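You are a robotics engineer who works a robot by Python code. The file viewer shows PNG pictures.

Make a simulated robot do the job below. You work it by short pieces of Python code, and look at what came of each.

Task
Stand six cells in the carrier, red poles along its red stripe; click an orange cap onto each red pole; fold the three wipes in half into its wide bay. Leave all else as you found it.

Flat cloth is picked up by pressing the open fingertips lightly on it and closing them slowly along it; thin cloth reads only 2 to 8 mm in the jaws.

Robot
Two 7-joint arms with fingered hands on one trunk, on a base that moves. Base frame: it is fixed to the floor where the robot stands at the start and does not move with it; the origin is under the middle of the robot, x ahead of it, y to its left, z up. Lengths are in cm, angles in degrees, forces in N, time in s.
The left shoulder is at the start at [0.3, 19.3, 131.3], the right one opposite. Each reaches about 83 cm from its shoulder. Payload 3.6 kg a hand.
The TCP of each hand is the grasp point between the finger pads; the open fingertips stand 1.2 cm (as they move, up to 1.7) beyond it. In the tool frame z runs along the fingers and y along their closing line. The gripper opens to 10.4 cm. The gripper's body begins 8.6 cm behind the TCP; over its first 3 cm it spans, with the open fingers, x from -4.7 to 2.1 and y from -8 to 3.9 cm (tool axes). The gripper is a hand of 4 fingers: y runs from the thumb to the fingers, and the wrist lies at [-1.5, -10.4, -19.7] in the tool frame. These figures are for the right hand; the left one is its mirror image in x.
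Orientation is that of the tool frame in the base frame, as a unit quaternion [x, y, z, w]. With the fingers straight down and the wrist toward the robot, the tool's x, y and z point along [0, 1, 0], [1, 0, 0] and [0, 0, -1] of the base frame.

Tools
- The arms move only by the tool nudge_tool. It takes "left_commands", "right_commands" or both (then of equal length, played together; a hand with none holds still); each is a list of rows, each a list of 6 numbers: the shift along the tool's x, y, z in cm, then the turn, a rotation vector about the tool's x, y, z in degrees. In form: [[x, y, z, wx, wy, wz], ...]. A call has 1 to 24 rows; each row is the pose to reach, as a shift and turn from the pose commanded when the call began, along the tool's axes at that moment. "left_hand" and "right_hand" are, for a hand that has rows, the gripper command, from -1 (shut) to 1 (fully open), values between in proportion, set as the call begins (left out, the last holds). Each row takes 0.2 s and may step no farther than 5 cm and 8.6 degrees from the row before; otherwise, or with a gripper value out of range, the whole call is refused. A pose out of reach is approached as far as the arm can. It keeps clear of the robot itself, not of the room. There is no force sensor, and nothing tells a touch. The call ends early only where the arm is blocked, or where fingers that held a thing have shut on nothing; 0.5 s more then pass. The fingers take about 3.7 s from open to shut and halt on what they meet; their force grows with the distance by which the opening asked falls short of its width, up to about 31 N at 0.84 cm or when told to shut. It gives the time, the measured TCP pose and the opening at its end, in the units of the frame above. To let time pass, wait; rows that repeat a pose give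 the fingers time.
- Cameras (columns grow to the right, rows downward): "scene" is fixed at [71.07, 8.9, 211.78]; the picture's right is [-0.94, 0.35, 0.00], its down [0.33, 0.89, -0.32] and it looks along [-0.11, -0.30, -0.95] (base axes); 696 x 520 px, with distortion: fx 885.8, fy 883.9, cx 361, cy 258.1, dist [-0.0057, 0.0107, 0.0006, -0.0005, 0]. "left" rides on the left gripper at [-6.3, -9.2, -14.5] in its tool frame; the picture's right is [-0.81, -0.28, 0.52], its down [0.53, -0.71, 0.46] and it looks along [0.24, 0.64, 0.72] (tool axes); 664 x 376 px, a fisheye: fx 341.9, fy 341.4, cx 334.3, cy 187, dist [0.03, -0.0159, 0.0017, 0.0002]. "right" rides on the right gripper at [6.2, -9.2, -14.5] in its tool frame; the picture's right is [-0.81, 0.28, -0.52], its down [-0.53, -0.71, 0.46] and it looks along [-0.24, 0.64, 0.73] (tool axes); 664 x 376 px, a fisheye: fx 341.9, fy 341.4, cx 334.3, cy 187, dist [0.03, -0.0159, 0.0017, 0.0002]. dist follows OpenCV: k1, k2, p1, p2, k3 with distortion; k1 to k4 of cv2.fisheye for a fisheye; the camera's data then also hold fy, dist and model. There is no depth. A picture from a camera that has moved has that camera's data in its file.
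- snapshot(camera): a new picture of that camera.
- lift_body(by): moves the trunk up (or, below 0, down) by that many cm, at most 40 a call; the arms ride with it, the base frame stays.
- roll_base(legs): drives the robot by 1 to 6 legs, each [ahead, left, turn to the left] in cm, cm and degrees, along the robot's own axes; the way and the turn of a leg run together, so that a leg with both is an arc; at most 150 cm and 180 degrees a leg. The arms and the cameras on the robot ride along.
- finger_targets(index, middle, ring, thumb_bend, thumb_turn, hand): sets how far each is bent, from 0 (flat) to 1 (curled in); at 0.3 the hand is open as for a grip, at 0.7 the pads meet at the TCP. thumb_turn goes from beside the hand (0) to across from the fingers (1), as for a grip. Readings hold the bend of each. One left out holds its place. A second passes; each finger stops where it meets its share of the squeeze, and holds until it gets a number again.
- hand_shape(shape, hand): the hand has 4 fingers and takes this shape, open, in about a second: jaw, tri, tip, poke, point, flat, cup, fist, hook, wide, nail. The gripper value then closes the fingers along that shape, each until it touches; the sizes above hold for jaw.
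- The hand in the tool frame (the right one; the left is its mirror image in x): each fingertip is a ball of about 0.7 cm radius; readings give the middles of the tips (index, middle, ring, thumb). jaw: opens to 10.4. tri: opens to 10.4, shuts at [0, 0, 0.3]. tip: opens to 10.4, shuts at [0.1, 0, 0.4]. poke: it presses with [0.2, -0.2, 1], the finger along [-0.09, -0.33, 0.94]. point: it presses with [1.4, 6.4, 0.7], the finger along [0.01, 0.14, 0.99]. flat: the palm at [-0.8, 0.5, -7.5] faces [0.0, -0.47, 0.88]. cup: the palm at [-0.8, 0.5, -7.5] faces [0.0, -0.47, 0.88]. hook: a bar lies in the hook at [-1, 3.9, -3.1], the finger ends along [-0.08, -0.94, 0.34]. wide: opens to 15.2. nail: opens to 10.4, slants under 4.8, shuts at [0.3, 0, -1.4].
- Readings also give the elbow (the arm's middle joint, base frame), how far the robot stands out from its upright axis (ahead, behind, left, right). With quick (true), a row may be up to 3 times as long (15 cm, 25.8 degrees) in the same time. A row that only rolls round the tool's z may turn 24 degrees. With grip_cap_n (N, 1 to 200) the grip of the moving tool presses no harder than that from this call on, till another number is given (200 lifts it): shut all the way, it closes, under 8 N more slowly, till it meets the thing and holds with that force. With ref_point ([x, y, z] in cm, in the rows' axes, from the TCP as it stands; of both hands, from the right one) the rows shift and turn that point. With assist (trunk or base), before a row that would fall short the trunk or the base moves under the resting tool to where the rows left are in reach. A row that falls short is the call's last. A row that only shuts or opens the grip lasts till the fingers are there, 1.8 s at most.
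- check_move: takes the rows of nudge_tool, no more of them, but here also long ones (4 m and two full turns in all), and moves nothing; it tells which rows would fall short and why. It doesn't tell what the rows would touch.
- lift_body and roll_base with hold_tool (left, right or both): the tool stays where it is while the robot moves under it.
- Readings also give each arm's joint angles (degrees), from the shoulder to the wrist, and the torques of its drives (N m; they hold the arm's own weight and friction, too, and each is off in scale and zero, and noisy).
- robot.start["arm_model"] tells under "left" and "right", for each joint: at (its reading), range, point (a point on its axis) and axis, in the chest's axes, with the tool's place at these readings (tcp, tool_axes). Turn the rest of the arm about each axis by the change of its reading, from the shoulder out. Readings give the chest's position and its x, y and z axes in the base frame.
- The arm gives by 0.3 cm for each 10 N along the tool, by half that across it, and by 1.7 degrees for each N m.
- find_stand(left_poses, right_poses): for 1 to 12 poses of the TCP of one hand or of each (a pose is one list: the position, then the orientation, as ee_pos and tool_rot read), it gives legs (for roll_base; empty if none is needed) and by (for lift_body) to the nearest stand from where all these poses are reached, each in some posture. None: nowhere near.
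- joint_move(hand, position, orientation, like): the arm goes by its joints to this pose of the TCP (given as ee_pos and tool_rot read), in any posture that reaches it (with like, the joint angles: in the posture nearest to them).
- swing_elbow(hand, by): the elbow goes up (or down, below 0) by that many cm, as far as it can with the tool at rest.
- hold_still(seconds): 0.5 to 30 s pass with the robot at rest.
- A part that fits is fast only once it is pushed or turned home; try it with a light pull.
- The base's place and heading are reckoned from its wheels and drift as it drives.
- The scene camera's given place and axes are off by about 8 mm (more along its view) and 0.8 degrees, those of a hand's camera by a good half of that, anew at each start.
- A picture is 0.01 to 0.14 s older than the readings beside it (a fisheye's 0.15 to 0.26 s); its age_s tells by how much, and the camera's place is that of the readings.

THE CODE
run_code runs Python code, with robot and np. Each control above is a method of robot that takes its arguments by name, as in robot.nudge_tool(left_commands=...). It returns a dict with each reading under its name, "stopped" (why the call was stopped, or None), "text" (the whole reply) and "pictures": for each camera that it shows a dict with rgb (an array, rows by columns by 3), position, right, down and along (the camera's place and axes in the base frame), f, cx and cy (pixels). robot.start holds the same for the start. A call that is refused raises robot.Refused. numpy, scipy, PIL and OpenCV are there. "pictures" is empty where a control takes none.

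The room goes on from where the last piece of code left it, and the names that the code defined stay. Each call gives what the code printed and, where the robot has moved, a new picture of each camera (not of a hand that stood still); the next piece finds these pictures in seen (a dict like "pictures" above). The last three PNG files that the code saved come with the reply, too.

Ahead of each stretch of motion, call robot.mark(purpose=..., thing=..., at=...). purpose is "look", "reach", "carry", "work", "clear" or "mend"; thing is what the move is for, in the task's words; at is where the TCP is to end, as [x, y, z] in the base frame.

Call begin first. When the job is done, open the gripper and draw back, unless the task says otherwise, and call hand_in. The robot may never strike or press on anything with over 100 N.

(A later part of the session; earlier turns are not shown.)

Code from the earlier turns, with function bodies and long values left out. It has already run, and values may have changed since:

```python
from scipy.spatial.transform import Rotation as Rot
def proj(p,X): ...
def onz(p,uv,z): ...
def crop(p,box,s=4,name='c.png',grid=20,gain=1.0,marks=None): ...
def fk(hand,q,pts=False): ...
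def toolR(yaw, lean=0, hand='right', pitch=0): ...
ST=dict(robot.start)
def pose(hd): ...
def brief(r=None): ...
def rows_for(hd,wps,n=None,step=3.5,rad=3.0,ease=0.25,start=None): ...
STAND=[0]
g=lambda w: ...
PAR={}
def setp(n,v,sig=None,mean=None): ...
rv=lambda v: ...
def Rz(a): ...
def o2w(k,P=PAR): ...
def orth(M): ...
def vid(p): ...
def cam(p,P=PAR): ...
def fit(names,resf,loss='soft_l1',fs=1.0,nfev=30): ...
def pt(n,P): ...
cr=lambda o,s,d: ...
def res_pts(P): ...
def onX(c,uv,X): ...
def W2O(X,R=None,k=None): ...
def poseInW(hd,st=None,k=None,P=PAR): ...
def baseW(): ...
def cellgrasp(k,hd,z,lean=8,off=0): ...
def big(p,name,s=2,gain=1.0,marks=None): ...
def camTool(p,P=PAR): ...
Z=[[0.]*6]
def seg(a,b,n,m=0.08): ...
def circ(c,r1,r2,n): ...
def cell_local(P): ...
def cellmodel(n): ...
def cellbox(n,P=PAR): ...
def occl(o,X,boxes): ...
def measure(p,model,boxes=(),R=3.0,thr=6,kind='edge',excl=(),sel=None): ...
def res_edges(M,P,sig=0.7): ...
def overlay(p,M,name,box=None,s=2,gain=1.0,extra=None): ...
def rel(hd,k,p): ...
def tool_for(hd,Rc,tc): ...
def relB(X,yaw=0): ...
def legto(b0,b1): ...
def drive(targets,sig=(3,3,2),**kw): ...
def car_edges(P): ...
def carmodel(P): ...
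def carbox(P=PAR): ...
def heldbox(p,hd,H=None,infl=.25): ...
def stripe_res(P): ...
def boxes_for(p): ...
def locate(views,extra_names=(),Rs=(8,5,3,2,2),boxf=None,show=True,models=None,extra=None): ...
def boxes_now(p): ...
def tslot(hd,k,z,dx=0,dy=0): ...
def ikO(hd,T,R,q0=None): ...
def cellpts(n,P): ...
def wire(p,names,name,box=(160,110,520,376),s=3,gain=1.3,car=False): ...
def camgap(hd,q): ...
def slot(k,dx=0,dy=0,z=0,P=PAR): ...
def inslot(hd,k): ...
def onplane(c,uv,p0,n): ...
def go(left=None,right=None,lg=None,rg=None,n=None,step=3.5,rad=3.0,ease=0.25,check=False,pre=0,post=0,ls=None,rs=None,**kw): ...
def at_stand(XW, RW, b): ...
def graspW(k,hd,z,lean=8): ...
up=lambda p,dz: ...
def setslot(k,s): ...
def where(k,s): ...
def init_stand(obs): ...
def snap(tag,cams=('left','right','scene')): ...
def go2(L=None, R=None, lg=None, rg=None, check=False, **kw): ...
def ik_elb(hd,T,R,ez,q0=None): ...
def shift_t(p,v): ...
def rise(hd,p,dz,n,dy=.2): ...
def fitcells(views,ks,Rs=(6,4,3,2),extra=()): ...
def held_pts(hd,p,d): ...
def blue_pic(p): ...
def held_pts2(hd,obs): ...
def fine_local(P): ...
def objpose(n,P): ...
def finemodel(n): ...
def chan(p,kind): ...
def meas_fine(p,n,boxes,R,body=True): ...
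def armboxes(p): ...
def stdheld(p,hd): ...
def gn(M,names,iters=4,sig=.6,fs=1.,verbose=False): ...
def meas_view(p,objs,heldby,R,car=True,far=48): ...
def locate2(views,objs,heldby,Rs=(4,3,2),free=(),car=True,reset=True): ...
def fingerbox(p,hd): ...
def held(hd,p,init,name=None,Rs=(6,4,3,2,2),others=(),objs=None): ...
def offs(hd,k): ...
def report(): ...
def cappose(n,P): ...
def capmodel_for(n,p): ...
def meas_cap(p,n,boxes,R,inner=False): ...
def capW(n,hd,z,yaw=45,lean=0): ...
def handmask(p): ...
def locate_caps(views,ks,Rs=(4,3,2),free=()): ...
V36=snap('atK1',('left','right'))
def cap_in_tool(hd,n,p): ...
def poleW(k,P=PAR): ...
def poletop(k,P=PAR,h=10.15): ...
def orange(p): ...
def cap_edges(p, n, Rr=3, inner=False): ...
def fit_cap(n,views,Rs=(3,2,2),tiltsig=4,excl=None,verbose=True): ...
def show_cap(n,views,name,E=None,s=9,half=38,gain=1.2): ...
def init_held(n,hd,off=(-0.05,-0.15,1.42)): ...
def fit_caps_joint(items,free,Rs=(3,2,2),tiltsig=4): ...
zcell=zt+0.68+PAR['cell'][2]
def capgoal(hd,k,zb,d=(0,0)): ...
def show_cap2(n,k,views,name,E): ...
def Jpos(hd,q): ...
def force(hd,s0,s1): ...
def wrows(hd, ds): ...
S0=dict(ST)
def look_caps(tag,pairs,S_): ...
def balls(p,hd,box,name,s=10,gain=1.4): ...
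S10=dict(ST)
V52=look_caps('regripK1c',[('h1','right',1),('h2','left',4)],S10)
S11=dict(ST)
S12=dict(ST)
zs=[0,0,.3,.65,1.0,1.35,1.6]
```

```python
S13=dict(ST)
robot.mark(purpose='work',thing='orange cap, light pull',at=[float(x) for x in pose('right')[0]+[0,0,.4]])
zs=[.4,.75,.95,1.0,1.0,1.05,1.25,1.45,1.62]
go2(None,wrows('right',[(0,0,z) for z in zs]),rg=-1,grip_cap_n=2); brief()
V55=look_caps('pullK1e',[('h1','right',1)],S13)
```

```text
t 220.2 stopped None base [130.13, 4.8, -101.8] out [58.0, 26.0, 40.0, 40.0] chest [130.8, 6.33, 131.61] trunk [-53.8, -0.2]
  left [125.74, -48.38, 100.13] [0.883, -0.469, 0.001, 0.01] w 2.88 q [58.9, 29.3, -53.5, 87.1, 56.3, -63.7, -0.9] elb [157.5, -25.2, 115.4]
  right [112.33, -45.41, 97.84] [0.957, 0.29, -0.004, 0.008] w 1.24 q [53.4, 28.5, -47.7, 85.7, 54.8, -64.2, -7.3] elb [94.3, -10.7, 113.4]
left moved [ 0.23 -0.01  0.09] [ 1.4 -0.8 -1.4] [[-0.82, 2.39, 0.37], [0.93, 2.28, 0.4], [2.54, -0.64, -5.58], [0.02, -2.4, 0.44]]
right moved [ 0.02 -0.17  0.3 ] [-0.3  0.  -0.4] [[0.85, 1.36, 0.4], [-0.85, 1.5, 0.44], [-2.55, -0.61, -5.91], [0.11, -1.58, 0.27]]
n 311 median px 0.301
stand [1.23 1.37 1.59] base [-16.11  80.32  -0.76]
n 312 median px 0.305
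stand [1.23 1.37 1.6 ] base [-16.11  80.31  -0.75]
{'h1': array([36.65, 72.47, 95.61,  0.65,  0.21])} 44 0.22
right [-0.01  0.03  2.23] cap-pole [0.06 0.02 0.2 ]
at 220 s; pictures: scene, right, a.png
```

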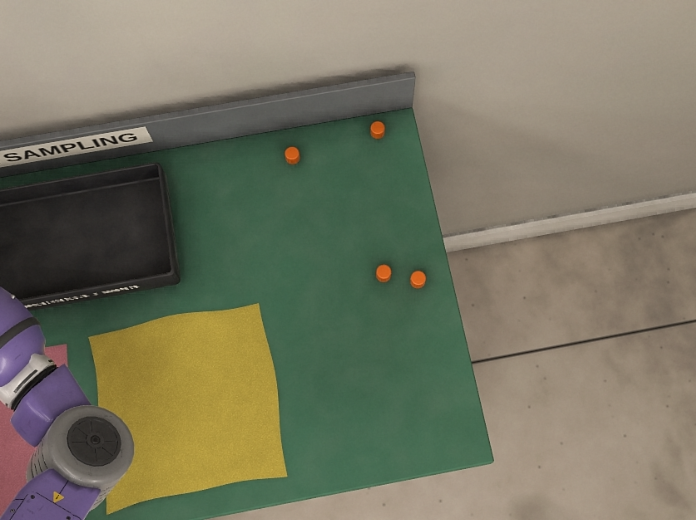

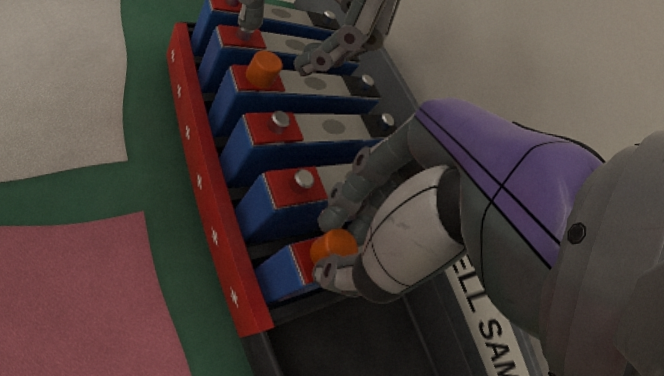

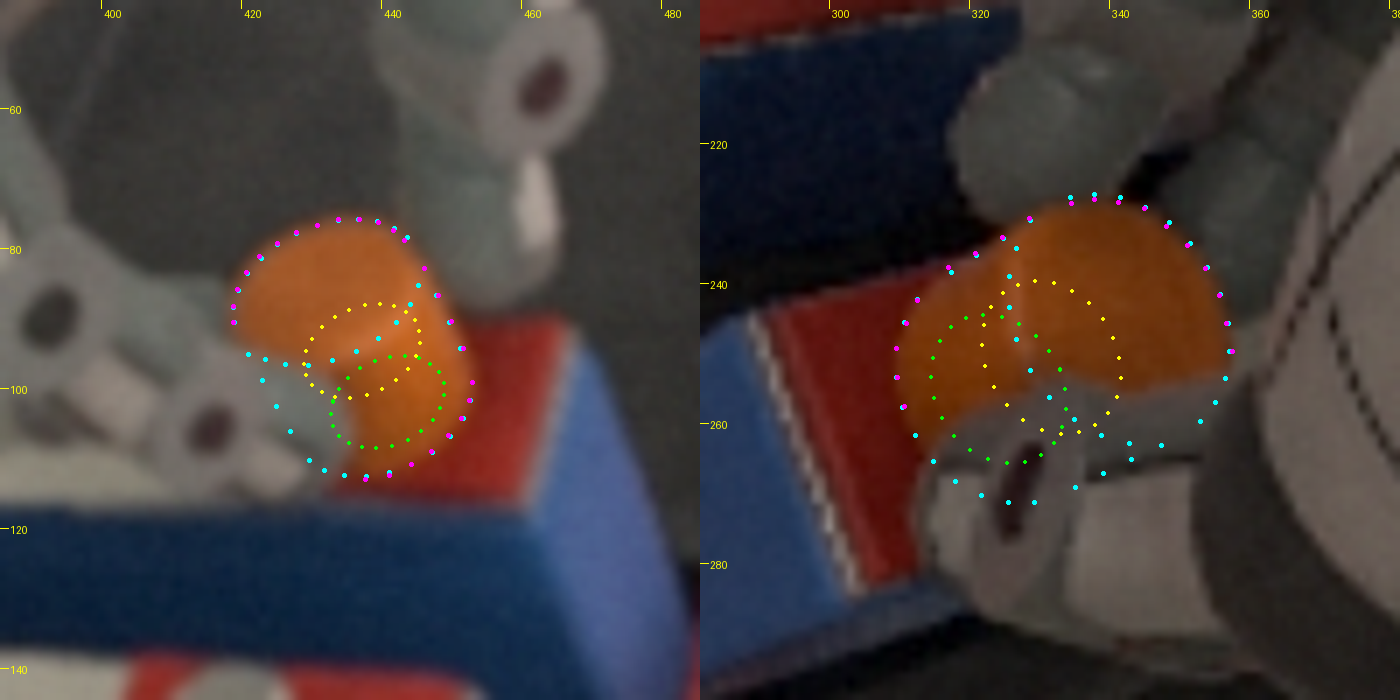

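```python
S14=dict(ST)
zs=[-.35,-.65,-.7,-.45,-.2,.05]
go2(None,wrows('right',[(0,0,z) for z in zs])); brief()
V56=look_caps('pullK1f',[('h1','right',1)],S14)
```

```text
t 221.9 stopped None base [130.13, 4.8, -101.8] out [58.0, 26.0, 40.0, 40.0] chest [130.8, 6.34, 131.61] trunk [-53.8, -0.2]
  left [125.74, -48.37, 100.12] [0.883, -0.469, 0.001, 0.01] w 2.88 q [58.9, 29.3, -53.5, 87.1, 56.3, -63.7, -0.9] elb [157.5, -25.2, 115.4]
  right [112.33, -45.33, 97.84] [0.957, 0.29, -0.003, 0.007] w 1.28 q [53.3, 28.6, -47.7, 85.9, 54.8, -64.3, -7.3] elb [94.3, -10.7, 113.4]
left moved [-0.01 -0.   -0.01] [ 2.1 -0.1 -1.2] [[-0.82, 2.39, 0.37], [0.93, 2.28, 0.4], [2.54, -0.64, -5.58], [0.02, -2.4, 0.44]]
right moved [-0.08 -0.02  0.  ] [-0.2  0.4  1.8] [[0.85, 1.36, 0.4], [-0.85, 1.5, 0.44], [-2.55, -0.61, -5.91], [0.11, -1.58, 0.27]]
n 301 median px 0.275
stand [1.23 1.36 1.57] base [-16.11  80.32  -0.78]
n 306 median px 0.283
stand [1.23 1.37 1.57] base [-16.11  80.32  -0.78]
{'h1': array([36.57, 72.41, 95.58,  0.91,  0.32])} 44 0.17
right [-0.04  0.01  2.26] cap-pole [-0.01 -0.05  0.17]
at 222 s; pictures: scene, a.png
```

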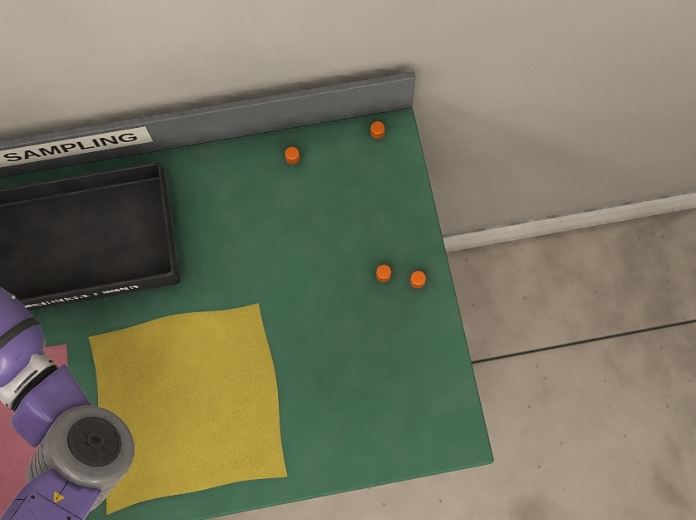

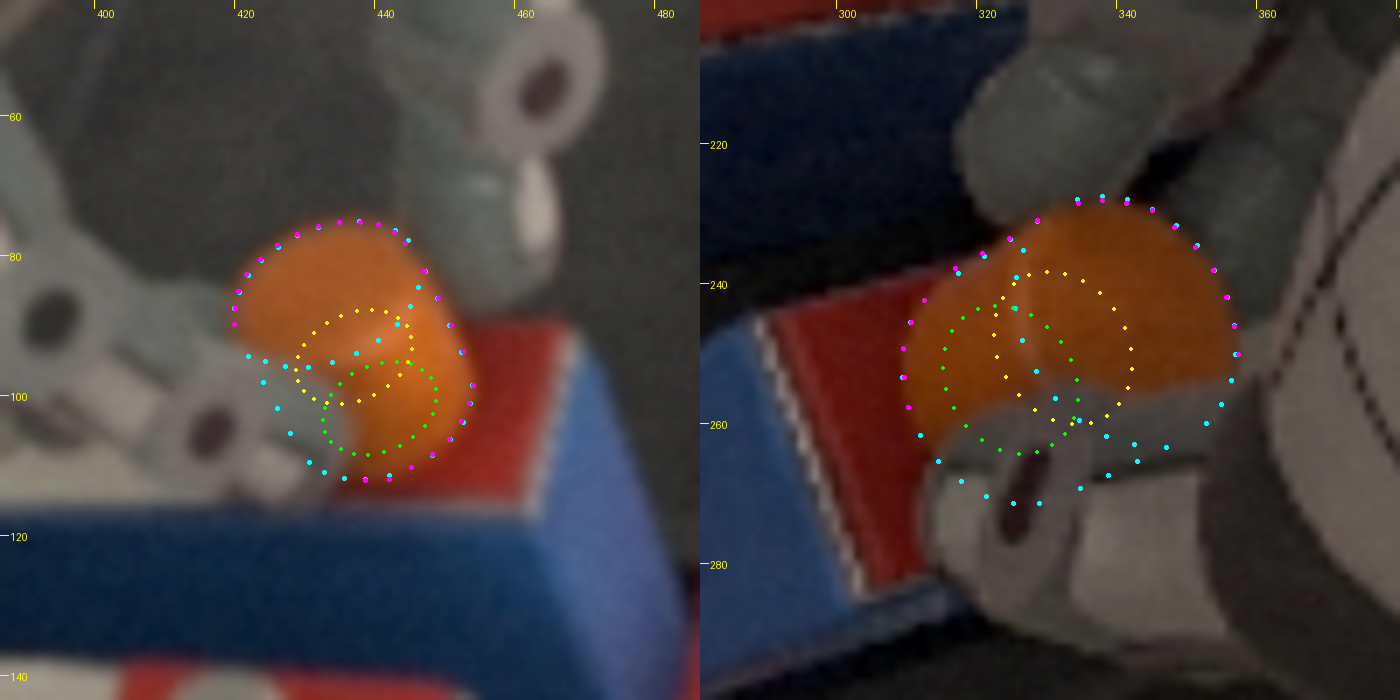

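```python
setp('c1',PAR['h1'].copy()); setp('c4',PAR['h2'].copy())
crop(V36['right'],(290,0,480,150),5.5,'a.png',gain=1.5,grid=10); crop(V52['left'],(300,0,490,150),5.5,'b.png',gain=1.2,grid=10)
print(V36['right']['st']['left_width'],V36['right']['st']['left_fingertips'],V36['right']['st']['right_width'],V36['right']['st']['right_fingertips'])
print([(j['range']) for j in robot.start['arm_model']['right']['joints']] if 'joints' in robot.start['arm_model']['right'] else robot.start['arm_model']['right'])
```

```text
3.32 [[-0.92, 2.42, 0.45], [0.87, 2.46, 0.47], [2.49, -0.67, -5.56], [0.0, -2.42, 0.26]] 3.64 [[0.84, 2.38, 0.39], [-0.88, 2.39, 0.42], [-2.46, -0.79, -5.51], [-0.03, -2.5, 0.25]]
{'at': [0.38, 35.96, 34.35, 134.73, 49.01, -100.48, 5.19], 'range': [[-66.0, 170.0], [-23.0, 147.0], [-147.0, 147.0], [2.0, 144.0], [-164.0, 164.0], [-115.0, 115.0], [-172.0, 172.0]], 'point': [[2.0, -12.46, 0.0], [2.0, -19.26, 0.0], [2.05, -24.76, -7.58], [4.57, -38.92, -24.27], [11.62, -40.25, -17.8], [23.01, -38.51, -1.96], [26.81, -38.49, -5.93]], 'axis': [[0.0, -1.0, 0.0], [-1.0, 0.0, -0.0066], [0.0053, -0.5873, -0.8094], [-0.5675, -0.6682, 0.4811], [0.5812, 0.0888, 0.8089], [0.0681, -0.9958, 0.0605], [0.6917, 0.0034, -0.7222]], 'slides': [False, False, False, False, False, False, False], 'tcp': [35.7, -36.94, -20.31], 'tool_axes': [[-0.0028, 1.0, 0.0021], [0.993, 0.0025, 0.1178], [0.1178, 0.0024, -0.993]]}
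at 222 s; pictures: a.png, b.png
```

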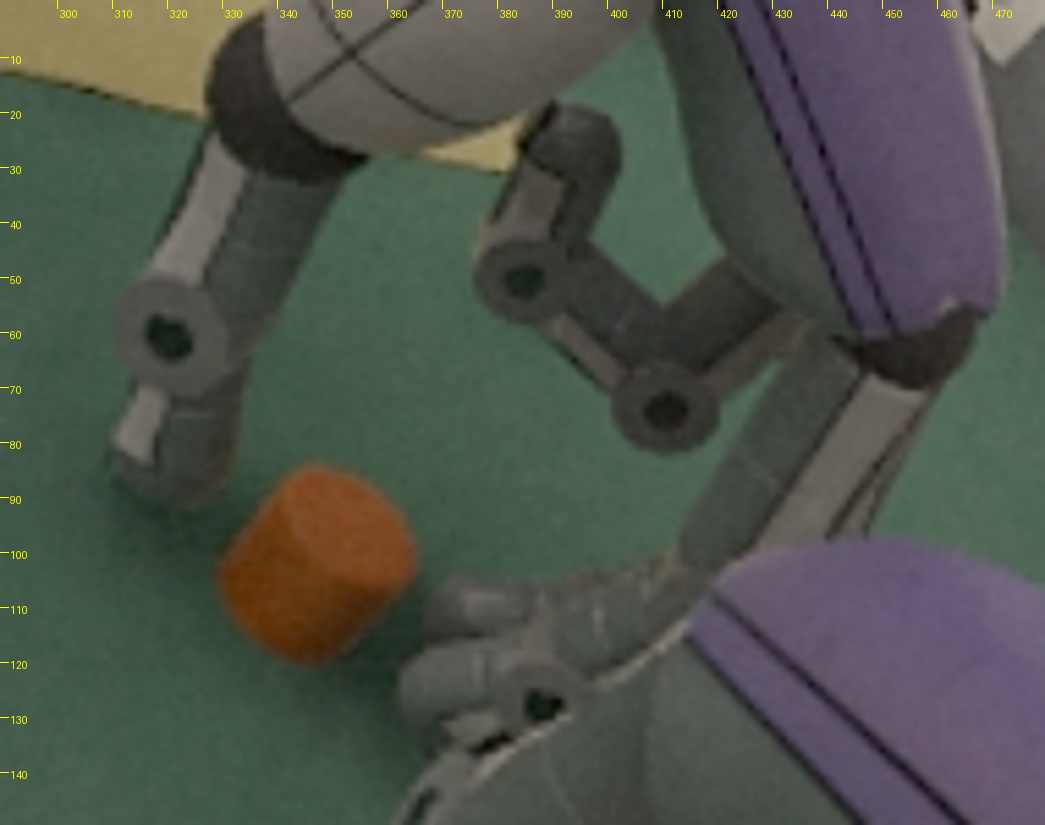

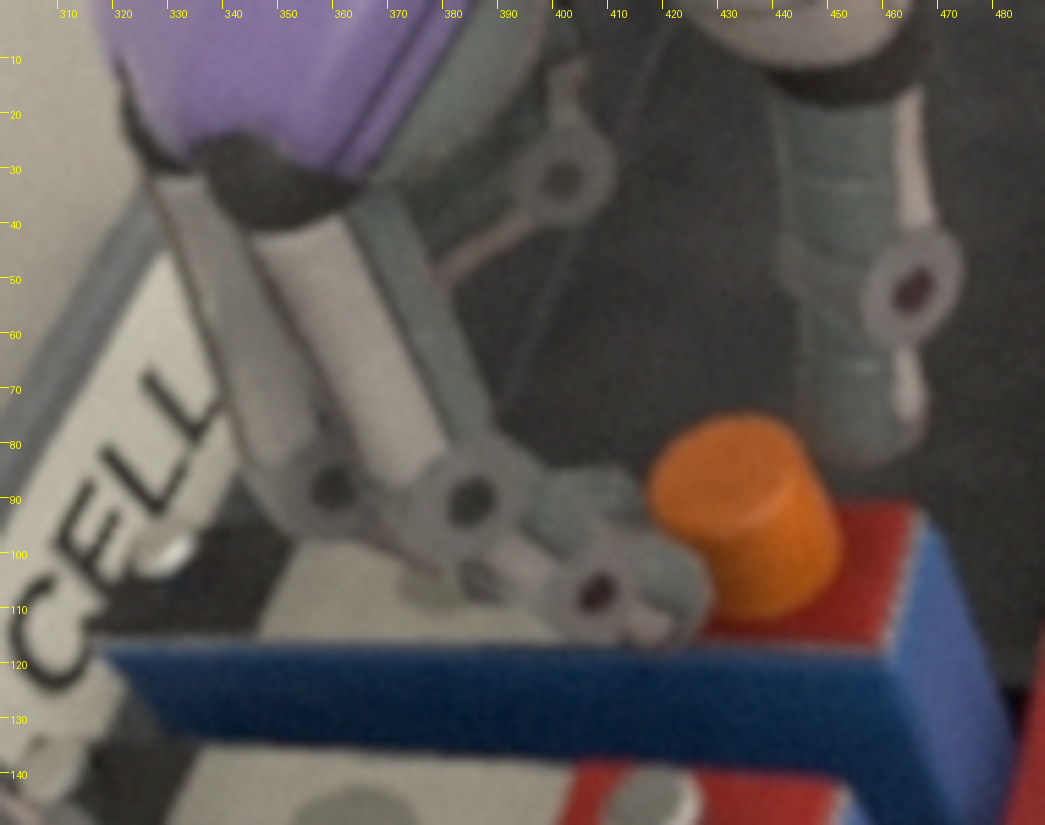

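```python
def intool(p,hd,uv,x):
    T,R=poseInW(hd,p['st'],p['stand']); X=onplane(cam(p),np.array(uv,float),T+R[:,0]*x,R[:,0]); return (R.T@(X-T)).round(2)
p=V36['right']
print('L ring DIP',intool(p,'left',(384.5,50),1.9),'PIP',intool(p,'left',(410,74),2.0),'tip',intool(p,'left',(393,27),2.5),'index DIP',intool(p,'left',(388.5,127.5),-1.6),'thumb IP',intool(p,'left',(320,61),-.8))
p=V52['left']
print('R ring DIP',intool(p,'right',(402,31.5),-1.9),'index DIP',intool(p,'right',(408,107),1.6),'index PIP',intool(p,'right',(385.5,90.5),1.7),'mid PIP',intool(p,'right',(360,88),-.2),'index MCP',intool(p,'right',(349,32),1.2),'thumb IP',intool(p,'right',(465.5,51.5),.8))
```

```text
L ring DIP [ 1.9  -0.22 -3.8 ] PIP [ 2.    2.42 -3.47] tip [ 2.5  -0.77 -5.41] index DIP [-1.6   3.14 -0.83] thumb IP [-0.8 -3.5 -1.5]
R ring DIP [-1.9  -0.19 -3.5 ] index DIP [ 1.6   2.5  -0.52] index PIP [ 1.7   3.18 -2.88] mid PIP [-0.2   4.45 -2.73] index MCP [ 1.2   3.02 -7.43] thumb IP [ 0.8  -2.99 -1.18]
at 222 s; pictures: none, as the robot has not moved
```

```python
HS=np.array([[.85,2.4,.45,.85],[.9,3.2,-.8,.9],[1,3.9,-3,1],[1,3,-7.4,1.4],[-.88,2.4,.45,.85],[-.9,3.6,-.7,.9],[-1,5,-2.9,1],[-1.1,4.2,-5,1],[-1.1,3.3,-7.4,1.4],
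 [-2.5,-.75,-5.5,.8],[-2.6,-.2,-3.7,.9],[-2.8,2.4,-3.4,1],[-3,2.6,-5.5,1],[-3.1,2.8,-7.8,1.5],[-3.2,0,-10,1.5],[-3.2,2.4,-10,1.5],[-3.2,-3,-11.5,1.5],
 [0,-2.5,.3,.85],[0,-3.5,-1.5,1],[.3,-4.5,-6,2],[-1.5,-10.4,-19.7,5],[-1.3,-5,-14,3.8],[6.2,-9.2,-14.5,2.5]])
def spheres(hd,T,R): return T+(HS[:,:3]*[1 if hd=='right' else -1,1,1])@R.T,HS[:,3]
def clr(hd,T,R,xb=54.3,xw=56.5,zb=94.5):
    C,r=spheres(hd,T,R); db=np.hypot(np.maximum(xb-C[:,0],0),np.maximum(C[:,2]-zb,0))-r
    return db.min().round(2),int(db.argmin()),(xw-C[:,0]-r).min().round(2),(C[:,2]-r-85.57).min().round(2)
def pick(n,hd,yaw,lean=0,pitch=0,h=2.0,off=(-.05,-.05)):
    # the fingers' middle (tool z 0.55) lies on the cap's axis, h-0.55 over the table
    R=toolR(yaw,lean,hd,pitch); return np.r_[PAR[n][:2],85.57+h-.55]-R@np.array([off[0],off[1],.55]),R
for n,hd,s in(('k6','right',1),('k5','left',-1)):
    for yaw in((75,90,100,110) if n=='k6' else (30,45,60,75)):
        for lean,pitch in((0,0),(8,0),(12,0),(16,0),(8,-8),(8,8),(0,10)):
            T,R=pick(n,hd,s*yaw,lean,pitch); print(n,yaw,lean,pitch,clr(hd,T,R),'wrist',spheres(hd,T,R)[0][20].round(1))
```

```text
k6 75 0 0 (np.float64(-1.0), 11, np.float64(0.22), np.float64(0.7)) wrist [ 49.8  -4.8 107.3]
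k6 75 8 0 (np.float64(-0.53), 11, np.float64(1.38), np.float64(0.57)) wrist [ 47.1  -4.1 107.3]
k6 75 12 0 (np.float64(-0.23), 11, np.float64(1.97), np.float64(0.51)) wrist [ 45.7  -3.7 107.1]
k6 75 16 0 (np.float64(0.07), 11, np.float64(2.27), np.float64(0.45)) wrist [ 44.4  -3.4 106.9]
k6 75 8 -8 (np.float64(-0.34), 11, np.float64(1.73), np.float64(0.5)) wrist [ 46.6  -6.8 105.7]
k6 75 8 8 (np.float64(-0.76), 12, np.float64(1.02), np.float64(0.24)) wrist [ 47.7  -1.2 108.5]
k6 75 0 10 (np.float64(-1.25), 13, np.float64(-0.23), np.float64(0.27)) wrist [ 50.8  -1.3 108.8]
k6 90 0 0 (np.float64(-0.74), 12, np.float64(-1.04), np.float64(0.7)) wrist [ 52.5  -4.8 107.3]
k6 90 8 0 (np.float64(0.03), 11, np.float64(1.79), np.float64(0.57)) wrist [ 49.7  -4.8 107.3]
k6 90 12 0 (np.float64(0.34), 11, np.float64(2.54), np.float64(0.51)) wrist [ 48.3  -4.8 107.1]
k6 90 16 0 (np.float64(0.65), 11, np.float64(2.85), np.float64(0.45)) wrist [ 46.9  -4.8 106.9]
k6 90 8 -8 (np.float64(0.08), 11, np.float64(1.56), np.float64(0.5)) wrist [ 49.9  -7.5 105.7]
k6 90 8 8 (np.float64(-0.02), 13, np.float64(1.96), np.float64(0.24)) wrist [ 49.5  -1.9 108.5]
k6 90 0 10 (np.float64(-1.21), 13, np.float64(-1.04), np.float64(0.27)) wrist [ 52.5  -1.1 108.8]
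k6 100 0 0 (np.float64(-0.38), 13, np.float64(-2.82), np.float64(0.7)) wrist [ 54.3  -4.4 107.3]
k6 100 8 0 (np.float64(0.38), 10, np.float64(-0.03), np.float64(0.57)) wrist [ 51.5  -4.9 107.3]
k6 100 12 0 (np.float64(0.7), 10, np.float64(1.36), np.float64(0.51)) wrist [ 50.1  -5.1 107.1]
k6 100 16 0 (np.float64(1.02), 10, np.float64(2.73), np.float64(0.45)) wrist [ 48.8  -5.4 106.9]
k6 100 8 -8 (np.float64(0.27), 10, np.float64(-0.72), np.float64(0.5)) wrist [ 52.2  -7.5 105.7]
k6 100 8 8 (np.float64(0.48), 10, np.float64(0.65), np.float64(0.24)) wrist [ 50.9  -2.1 108.5]
k6 100 0 10 (np.float64(-0.52), 13, np.float64(-2.18), np.float64(0.27)) wrist [ 53.7  -0.8 108.8]
k6 110 0 0 (np.float64(-0.14), 10, np.float64(-4.49), np.float64(0.7)) wrist [ 56.   -3.7 107.3]
k6 110 8 0 (np.float64(0.44), 10, np.float64(-1.83), np.float64(0.57)) wrist [ 53.3  -4.7 107.3]
k6 110 12 0 (np.float64(0.74), 10, np.float64(-0.51), np.float64(0.51)) wrist [ 52.   -5.2 107.1]
k6 110 16 0 (np.float64(1.05), 10, np.float64(0.8), np.float64(0.45)) wrist [ 50.7  -5.6 106.9]
k6 110 8 -8 (np.float64(0.23), 10, np.float64(-2.98), np.float64(0.5)) wrist [ 54.5  -7.1 105.7]
k6 110 8 8 (np.float64(0.64), 10, np.float64(-0.67), np.float64(0.24)) wrist [ 52.2  -2.  108.5]
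k6 110 0 10 (np.float64(0.11), 10, np.float64(-3.24), np.float64(0.27)) wrist [ 54.7  -0.2 108.8]
k5 30 0 0 (np.float64(-1.0), 6, np.float64(1.14), np.float64(0.7)) wrist [ 41.3  25.8 107.3]
k5 30 8 0 (np.float64(-0.81), 6, np.float64(1.39), np.float64(0.59)) wrist [ 39.9  23.3 107.3]
k5 30 12 0 (np.float64(-0.69), 6, np.float64(1.51), np.float64(0.53)) wrist [ 39.1  22.1 107.1]
k5 30 16 0 (np.float64(-0.56), 6, np.float64(1.64), np.float64(0.48)) wrist [ 38.4  20.9 106.9]
k5 30 8 -8 (np.float64(-0.31), 6, np.float64(1.89), np.float64(0.51)) wrist [ 37.6  24.9 105.7]
k5 30 8 8 (np.float64(-1.0), 6, np.float64(0.96), np.float64(0.25)) wrist [ 42.3  21.7 108.5]
k5 30 0 10 (np.float64(-1.25), 13, np.float64(0.24), np.float64(0.27)) wrist [ 44.5  23.9 108.8]
k5 45 0 0 (np.float64(-0.47), 6, np.float64(1.3), np.float64(0.7)) wrist [ 43.2  27.7 107.3]
k5 45 8 0 (np.float64(-0.13), 6, np.float64(2.07), np.float64(0.59)) wrist [ 41.2  25.6 107.3]
k5 45 12 0 (np.float64(0.05), 6, np.float64(2.25), np.float64(0.53)) wrist [ 40.2  24.7 107.1]
k5 45 16 0 (np.float64(0.23), 6, np.float64(2.43), np.float64(0.48)) wrist [ 39.2  23.7 106.9]
k5 45 8 -8 (np.float64(0.31), 6, np.float64(2.51), np.float64(0.51)) wrist [ 39.5  27.7 105.7]
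k5 45 8 8 (np.float64(-0.54), 13, np.float64(1.29), np.float64(0.25)) wrist [ 43.2  23.5 108.5]
k5 45 0 10 (np.float64(-1.25), 13, np.float64(0.24), np.float64(0.27)) wrist [ 45.8  25.1 108.8]
k5 60 0 0 (np.float64(-0.39), 13, np.float64(1.39), np.float64(0.7)) wrist [ 45.6  29.  107.3]
k5 60 8 0 (np.float64(0.61), 13, np.float64(2.42), np.float64(0.59)) wrist [ 43.2  27.6 107.3]
k5 60 12 0 (np.float64(0.91), 11, np.float64(2.95), np.float64(0.53)) wrist [ 42.   26.9 107.1]
k5 60 16 0 (np.float64(1.19), 11, np.float64(3.39), np.float64(0.48)) wrist [ 40.7  26.2 106.9]
k5 60 8 -8 (np.float64(0.97), 11, np.float64(3.05), np.float64(0.51)) wrist [ 42.   30.  105.7]
k5 60 8 8 (np.float64(-0.17), 13, np.float64(1.8), np.float64(0.25)) wrist [ 44.5  24.9 108.5]
k5 60 0 10 (np.float64(-1.25), 13, np.float64(0.6), np.float64(0.27)) wrist [ 47.5  25.8 108.8]
k5 75 0 0 (np.float64(-0.13), 13, np.float64(1.76), np.float64(0.7)) wrist [ 48.3  29.6 107.3]
k5 75 8 0 (np.float64(1.01), 11, np.float64(2.91), np.float64(0.59)) wrist [ 45.5  28.9 107.3]
k5 75 12 0 (np.float64(1.31), 11, np.float64(3.5), np.float64(0.53)) wrist [ 44.2  28.5 107.1]
k5 75 16 0 (np.float64(1.61), 11, np.float64(3.81), np.float64(0.48)) wrist [ 42.8  28.2 106.9]
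k5 75 8 -8 (np.float64(1.2), 11, np.float64(3.26), np.float64(0.51)) wrist [ 45.1  31.6 105.7]
k5 75 8 8 (np.float64(0.5), 13, np.float64(2.56), np.float64(0.25)) wrist [ 46.1  26.  108.5]
k5 75 0 10 (np.float64(-0.76), 13, np.float64(1.3), np.float64(0.27)) wrist [ 49.2  26.1 108.8]
at 222 s; pictures: none, as the robot has not moved
```

```python
def ikAt(hd,TW,RW,b,dz=0,q0=None):
    T,R=at_stand(TW,RW,b); q,e,el=ikO(hd,T+[0,0,dz],R,q0); o=ST['robot x, y, heading']
    elW=Rz(b[2])@Rz(-o[2])@(el-[o[0],o[1],0])+[b[0],b[1],-dz]
    C=np.array(ST['chest position']); CA=np.array(ST['chest axes']).T; P_=fk(hd,q,True)[2]
    return q,e,round(np.linalg.norm(P_[5]-P_[1]),1),elW.round(0),camgap(hd,q)
def dtable(b): return np.hypot(max(-1.3-b[0],0),max(0-b[1],0))
P6=pick('k6','right',100,12)
for b in [(-8,-20,45),(-5,-20,45),(-5,-20,55),(-2,-22,50),(-2,-22,60),(-8,-17,55),(0,-24,60),(4,-25,60),(-10,-14,50)]:
    print(b,'table',round(dtable(b),1),'leg',round(np.hypot(b[0]-16,b[1]-3),1),ikAt('right',*P6,b))
    print('      L',ikAt('left',*pick('k3','left',b[2]-45),b))
```

```text
(-8, -20, 45) table 21.1 leg 33.2 (array([ 54.,  26., -39.,  44.,  72., -51., -66.]), np.float64(0.0), np.float64(57.8), array([ 30., -25., 114.]), (np.float64(3.0), np.float64(8.9)))
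      L (array([ 42.,  16., -63.,  91.,  28., -59.,  17.]), np.float64(0.0), np.float64(46.2), array([-13.,  12., 107.]), (np.float64(-2.7), np.float64(9.1)))
(-5, -20, 45) table 20.3 leg 31.1 (array([ 50.,  30., -43.,  57.,  69., -50., -55.]), np.float64(0.0), np.float64(55.5), array([ 33., -28., 113.]), (np.float64(2.6), np.float64(9.0)))
      L (array([ 39.,  20., -62.,  98.,  27., -60.,  18.]), np.float64(0.0), np.float64(43.8), array([-13.,  12., 107.]), (np.float64(-2.8), np.float64(9.1)))
(-5, -20, 55) table 20.3 leg 31.1 (array([ 40.,  44., -39.,  69.,  71., -46., -47.]), np.float64(0.0), np.float64(52.8), array([ 36., -30., 113.]), (np.float64(1.7), np.float64(9.2)))
      L (array([ 40.,  10., -65.,  93.,  21., -63.,  23.]), np.float64(0.0), np.float64(45.6), array([-13.,   8., 106.]), (np.float64(-3.2), np.float64(8.9)))
(-2, -22, 50) table 22.0 leg 30.8 (array([ 46.,  37., -45.,  68.,  65., -47., -42.]), np.float64(0.0), np.float64(53.0), array([ 37., -31., 112.]), (np.float64(1.6), np.float64(9.3)))
      L (array([ 37.,  21., -62., 100.,  26., -61.,  19.]), np.float64(0.0), np.float64(43.1), array([-13.,   9., 106.]), (np.float64(-2.8), np.float64(9.1)))
(-2, -22, 60) table 22.0 leg 30.8 (array([ 36.,  51., -41.,  78.,  66., -42., -33.]), np.float64(0.0), np.float64(50.3), array([ 41., -32., 114.]), (np.float64(0.4), np.float64(9.4)))
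      L (array([ 38.,  11., -65.,  95.,  20., -64.,  23.]), np.float64(0.0), np.float64(44.9), array([-13.,   5., 106.]), (np.float64(-3.1), np.float64(9.0)))
(-8, -17, 55) table 18.3 leg 31.2 (array([ 39.,  46., -34.,  65.,  76., -48., -56.]), np.float64(0.0), np.float64(53.8), array([ 33., -28., 113.]), (np.float64(2.3), np.float64(9.1)))
      L (array([ 41.,   4., -68.,  88.,  18., -63.,  26.]), np.float64(0.0), np.float64(47.2), array([-13.,   9., 106.]), (np.float64(-3.6), np.float64(8.8)))
(0, -24, 60) table 24.0 leg 31.4 (array([ 38.,  48., -44.,  79.,  62., -42., -28.]), np.float64(0.0), np.float64(50.0), array([ 42., -32., 113.]), (np.float64(0.0), np.float64(9.4)))
      L (array([ 38.,  15., -64.,  97.,  22., -63.,  21.]), np.float64(0.0), np.float64(44.2), array([-13.,   4., 106.]), (np.float64(-2.9), np.float64(9.0)))
(4, -25, 60) table 25.0 leg 30.5 (array([ 37.,  47., -46.,  86.,  53., -43., -17.]), np.float64(0.0), np.float64(47.9), array([ 46., -33., 113.]), (np.float64(-0.7), np.float64(9.4)))
      L (array([ 35.,  22., -62., 104.,  24., -62.,  20.]), np.float64(0.0), np.float64(41.6), array([-13.,   3., 106.]), (np.float64(-2.9), np.float64(9.0)))
(-10, -14, 50) table 16.5 leg 31.1 (array([ 43.,  41., -32.,  57.,  77., -52., -65.]), np.float64(0.0), np.float64(55.5), array([ 30., -25., 113.]), (np.float64(3.2), np.float64(8.8)))
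      L (array([ 41.,   3., -68.,  87.,  18., -63.,  25.]), np.float64(0.0), np.float64(47.6), array([-12.,  13., 106.]), (np.float64(-3.4), np.float64(8.8)))
at 222 s; pictures: none, as the robot has not moved
```

```python
b2=(-5,-21,55)
P6=pick('k6','right',100,12); P3=pick('k3','left',10)
HR=at_stand(np.r_[P6[0][:2]+[-7,0],101.5],P6[1],b2); HL=at_stand(np.r_[P3[0][:2]+[-1,0],101.5],P3[1],b2)
pl,pr=pose('left'),pose('right')
go(left=[HL],right=[up(pr,4.5),HR],pre=1,check=True)
def simdrive(b,targets,poses):
    o=ST['robot x, y, heading']; rel=[(hd,Rz(-o[2])@(T-[o[0],o[1],0]),Rz(-o[2])@R) for hd,(T,R) in poses.items()]; b=np.array(b,float); mx=-99; dm=99; dl=99
    for t in targets:
        t=np.array(t,float); th=np.radians(t[2]-b[2]); ch=t[:2]-b[:2]
        for s in np.linspace(0,1,21):
            if abs(th)<1e-4: p=b[:2]+ch*s
            else: p=b[:2]+(Rz(np.degrees(th*(s-1)/2))[:2,:2]@ch)*np.sin(th*s/2)/np.sin(th/2)
            h=b[2]+s*(t[2]-b[2]); dm=min(dm,dtable(p)); dl=min(dl,np.hypot(p[0]-16,p[1]-3))
            for hd,T,R in rel:
                C,r=spheres(hd,Rz(h)@T+[p[0],p[1],0],Rz(h)@R); mx=max(mx,(C[:,0]+r).max())
        b=t
    print('hands max X',round(mx,1),'base-table',round(dm,1),'base-leg',round(dl,1))
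simdrive(baseW(),[(-23,2,10),b2],{'left':HL,'right':HR})
Cl,rl=spheres('left',*HL); Cr,rr_=spheres('right',*HR); print('hand gap',(np.linalg.norm(Cl[:,None]-Cr[None],axis=2)-rl[:,None]-rr_[None]).min())
for hd,T in(('left',HL),('right',HR)):
    q=ikO(hd,*T); print(hd,q,camgap(hd,q[0]))
```

```text
9 rows: every row is in reach
hands max X 48.1 base-table 14.8 base-leg 31.9
hand gap 9.412949038245644
left (array([ 53.,  13., -62., 109.,  33., -82.,  29.]), np.float64(0.0), array([149.03, -23.39, 111.12])) (np.float64(-2.6), np.float64(9.1))
right (array([ 46.,  54., -40., 100.,  63., -61., -17.]), np.float64(0.0), array([ 84.92,  -0.87, 117.6 ])) (np.float64(1.4), np.float64(9.3))
at 222 s; pictures: scene
```

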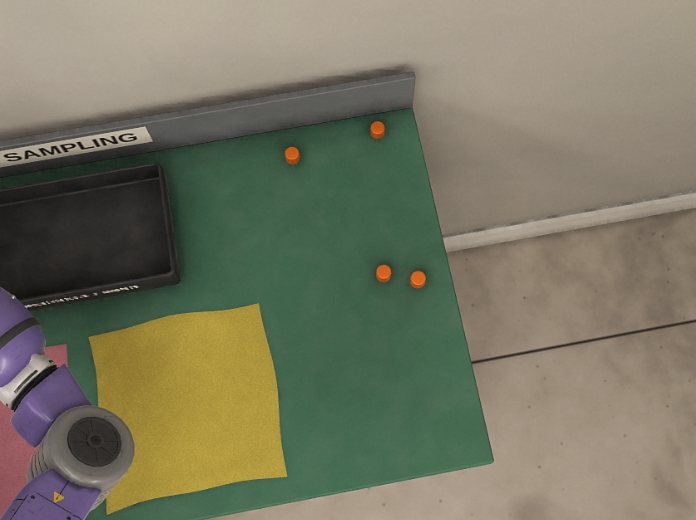

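```python
def rowposes(hd,rows,start=None):
    p0,R0=start or pose(hd); return [(p0+R0@np.array(r[:3]),R0@Rot.from_rotvec(np.radians(r[3:])).as_matrix()) for r in rows]
def handgap(Lr,Rr):
    n=max(len(Lr),len(Rr)); A=rowposes('left',Lr+[Lr[-1]]*(n-len(Lr))); B=rowposes('right',Rr+[Rr[-1]]*(n-len(Rr))); o=[]
    for a,b in zip(A,B):
        Cl,rl=spheres('left',*a); Cr,r2=spheres('right',*b); o.append((np.linalg.norm(Cl[:,None]-Cr[None],axis=2)-rl[:,None]-r2[None]).min())
    return np.round(o,1)
Rr=Z*2+rows_for('right',[up(pr,4.5),HR],9); Lr=Z*2+rows_for('left',[(pl[0]+(HL[0]-pl[0])*[.15,.15,1],pl[1]),HL],9)
Lr=Z*3+rows_for('left',[HL],9)
gp=handgap(Lr,Rr); print(gp)
if gp.min()>2 and go2(Lr,Rr,check=True):
    robot.mark(purpose='clear',thing='orange caps',at=[float(x) for x in HR[0]])
    go2(Lr,Rr,lg=g(4.0),rg=g(3.8)); brief()
    V57=snap('leaveK1',('left','right'))
    if not ST['stopped']:
        robot.mark(purpose='reach',thing='orange caps',at=[float(x) for x in W2O(*P6)[0]])
        drive([(-23,2,10),b2]); brief(); print(baseW())
        V58=snap('atK2')
```

```text
[5.2 5.2 5.  4.5 4.8 5.7 6.7 7.8 9.1 9.6 9.6 9.4]
12 rows: every row is in reach
t 226.4 stopped None base [130.13, 4.8, -101.8] out [55.0, 26.0, 30.0, 51.0] chest [130.81, 6.45, 131.67] trunk [-53.8, -0.2]
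  left [112.42, -30.81, 101.55] [0.881, -0.473, 0.0, 0.003] w 3.6 q [54.4, 13.8, -64.1, 109.1, 33.4, -80.8, 30.9] elb [149.2, -23.8, 111.8]
  right [95.65, -38.88, 101.55] [0.953, 0.286, -0.099, 0.031] w 3.68 q [45.2, 53.5, -38.7, 99.9, 62.7, -61.5, -18.0] elb [85.1, -0.8, 117.3]
legs [[-13.18, -77.62, 10.78], [2.9, -29.83, 45.0]] stopped None
t 236.4 stopped None base [28.55, 10.94, -43.9] out [55.0, 26.0, 30.0, 51.0] chest [27.3, 12.34, 131.67] trunk [-53.8, -0.2]
  left [48.9, -23.1, 101.54] [1.0, 0.01, 0.002, 0.002] w 3.6 q [54.4, 13.8, -64.1, 109.2, 33.4, -80.9, 30.9] elb [62.7, 11.8, 111.8]
  right [46.75, -41.63, 101.5] [0.697, 0.709, -0.072, 0.075] w 3.68 q [45.2, 53.5, -38.7, 99.8, 62.8, -61.5, -18.1] elb [9.0, -30.1, 117.3]
[ -2.72 -20.57  57.12]
at 236 s; pictures: scene, right, left
```

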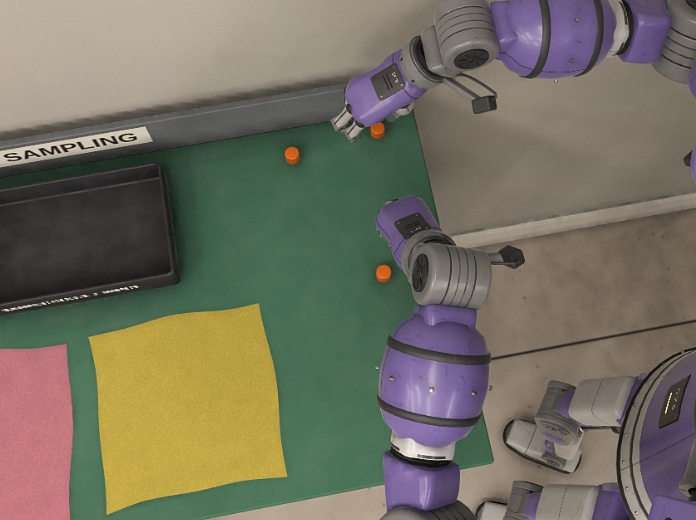

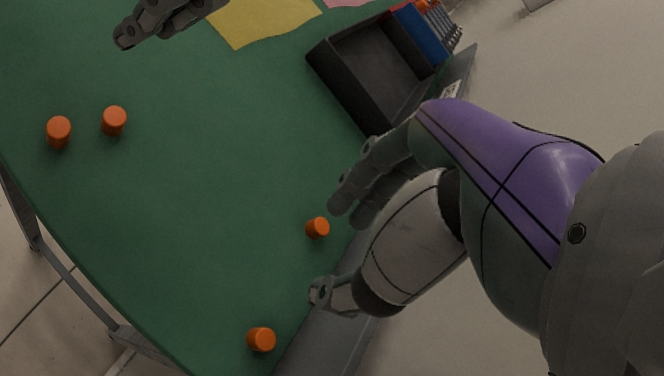

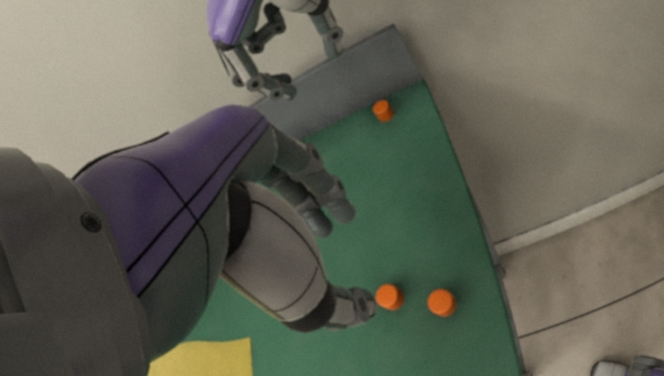

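```python
sk=f's{STAND[0]}'
obs=[(V58['left'],{'k3':(441,302),'k4':(388,296),'k6':(382,111)}),(V58['right'],{'k3':(58,132),'k4':(114,120),'k5':(318,227),'k6':(261,339)})]
fit([sk],lambda P:np.concatenate([(proj(cam(p,P),[np.r_[P[k],86.5] for k in d])-np.array(list(d.values()))).ravel()/1.5 for p,d in obs])); print(baseW())
vs=[V58['left'],V58['right']]
for k in('k3','k4','k5','k6'): setp('t'+k[1],np.r_[PAR[k],85.57,0,0],[1,1,1,10,10])
items=[('t3',vs),('t4',vs),('t6',vs),('t5',vs[1:])]
E=fit_caps_joint(items[:3],['t3','t4','t6'],Rs=(4,3,2,1,1),tiltsig=.2)
for k in '346': print(k,PAR['t'+k][:2]-PAR['k'+k])
show_cap('t3',vs,'a.png',E[:2],s=8,half=30); show_cap('t6',vs,'b.png',E[4:6],s=8,half=30)
crop(V58['right'],(220,180,440,376),4.5,'c.png',gain=1.6,grid=10)
```

```text
[ -3.06 -20.31  56.99]
{'t3': array([26.09,  4.62, 85.49, -0.05,  0.13]), 't4': array([28.01,  9.36, 85.47, -0.07,  0.13]), 't6': array([51.06,  5.48, 85.53,  0.02,  0.03])} 147 0.21
3 [-0.08 -0.04]
4 [-0.09 -0.03]
6 [-0.03 -0.05]
at 236 s; pictures: a.png, b.png, c.png
```

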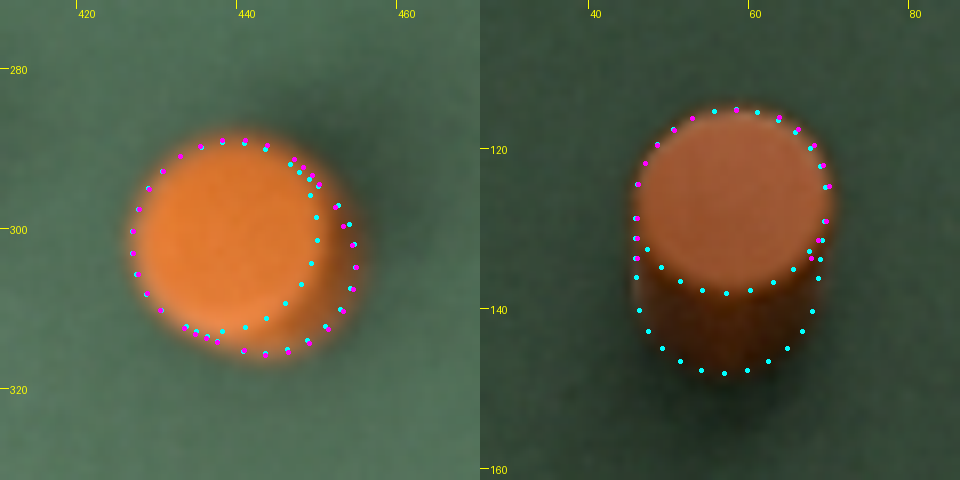

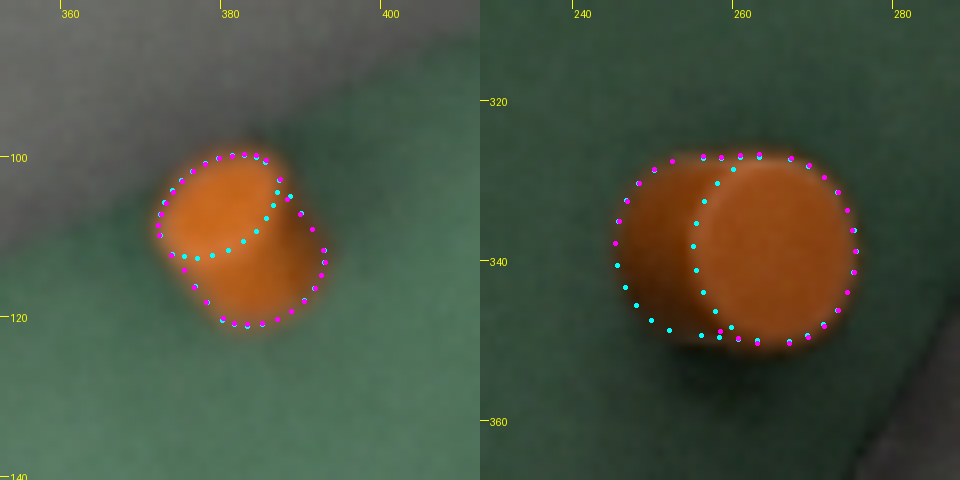

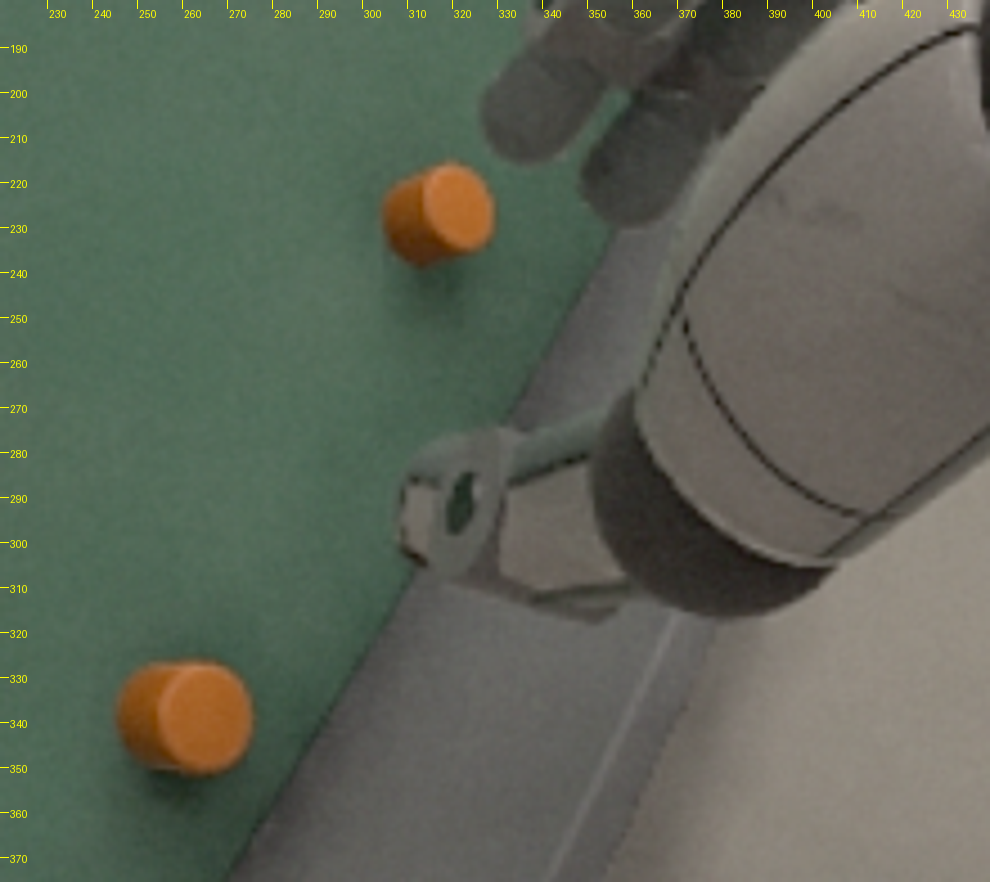

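```python
ZT=85.5
c=cam(V58['right']); cl=cam(V58['left'])
foot=np.array([onz(c,np.array(uv,float),ZT) for uv in((270,374),(290,341),(310,308),(336,268),(354,236))]); print(foot.round(2))
xb=foot[:3,0].mean()
print('top edge',[onplane(c,np.array(uv,float),np.array([xb,0,0]),np.array([1.,0,0])).round(2) for uv in((342.5,374),(355,346),(368.5,318))])
print('back edge',[onz(c,np.array(uv,float),94.4).round(2) for uv in((354.5,374),(366,348),(379,319))])
print('left cam foot',[onz(cl,np.array(uv,float),ZT).round(2) for uv in((353,112),(411,87))])
print('wall foot',[onz(cl,np.array(uv,float),0).round(1) for uv in((500,255),(580,224),(660,186))])
crop(V58['left'],(280,10,664,280),2.6,'a.png',grid=20)
crop(V57['left'],(200,0,664,376),2,'b.png'); crop(V57['right'],(0,0,464,376),2,'c.png',gain=1.3)
```

```text
[[54.35  3.63 85.5 ]
 [54.34  7.6  85.5 ]
 [54.37 11.92 85.5 ]
 [54.67 18.08 85.5 ]
 [54.66 23.6  85.5 ]]
top edge [array([54.35,  4.49, 94.85]), array([54.35,  7.07, 94.75]), array([54.35,  9.85, 94.82])]
back edge [array([55.84,  5.33, 94.4 ]), array([55.8 ,  7.82, 94.4 ]), array([55.84, 10.85, 94.4 ])]
left cam foot [array([54.53,  9.89, 85.5 ]), array([53.84,  1.07, 85.5 ])]
wall foot [array([56.1, -0.4,  0. ]), array([ 55.6, -30.3,   0. ]), array([ 55.4, -64.5,   0. ])]
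at 236 s; pictures: a.png, b.png, c.png
```

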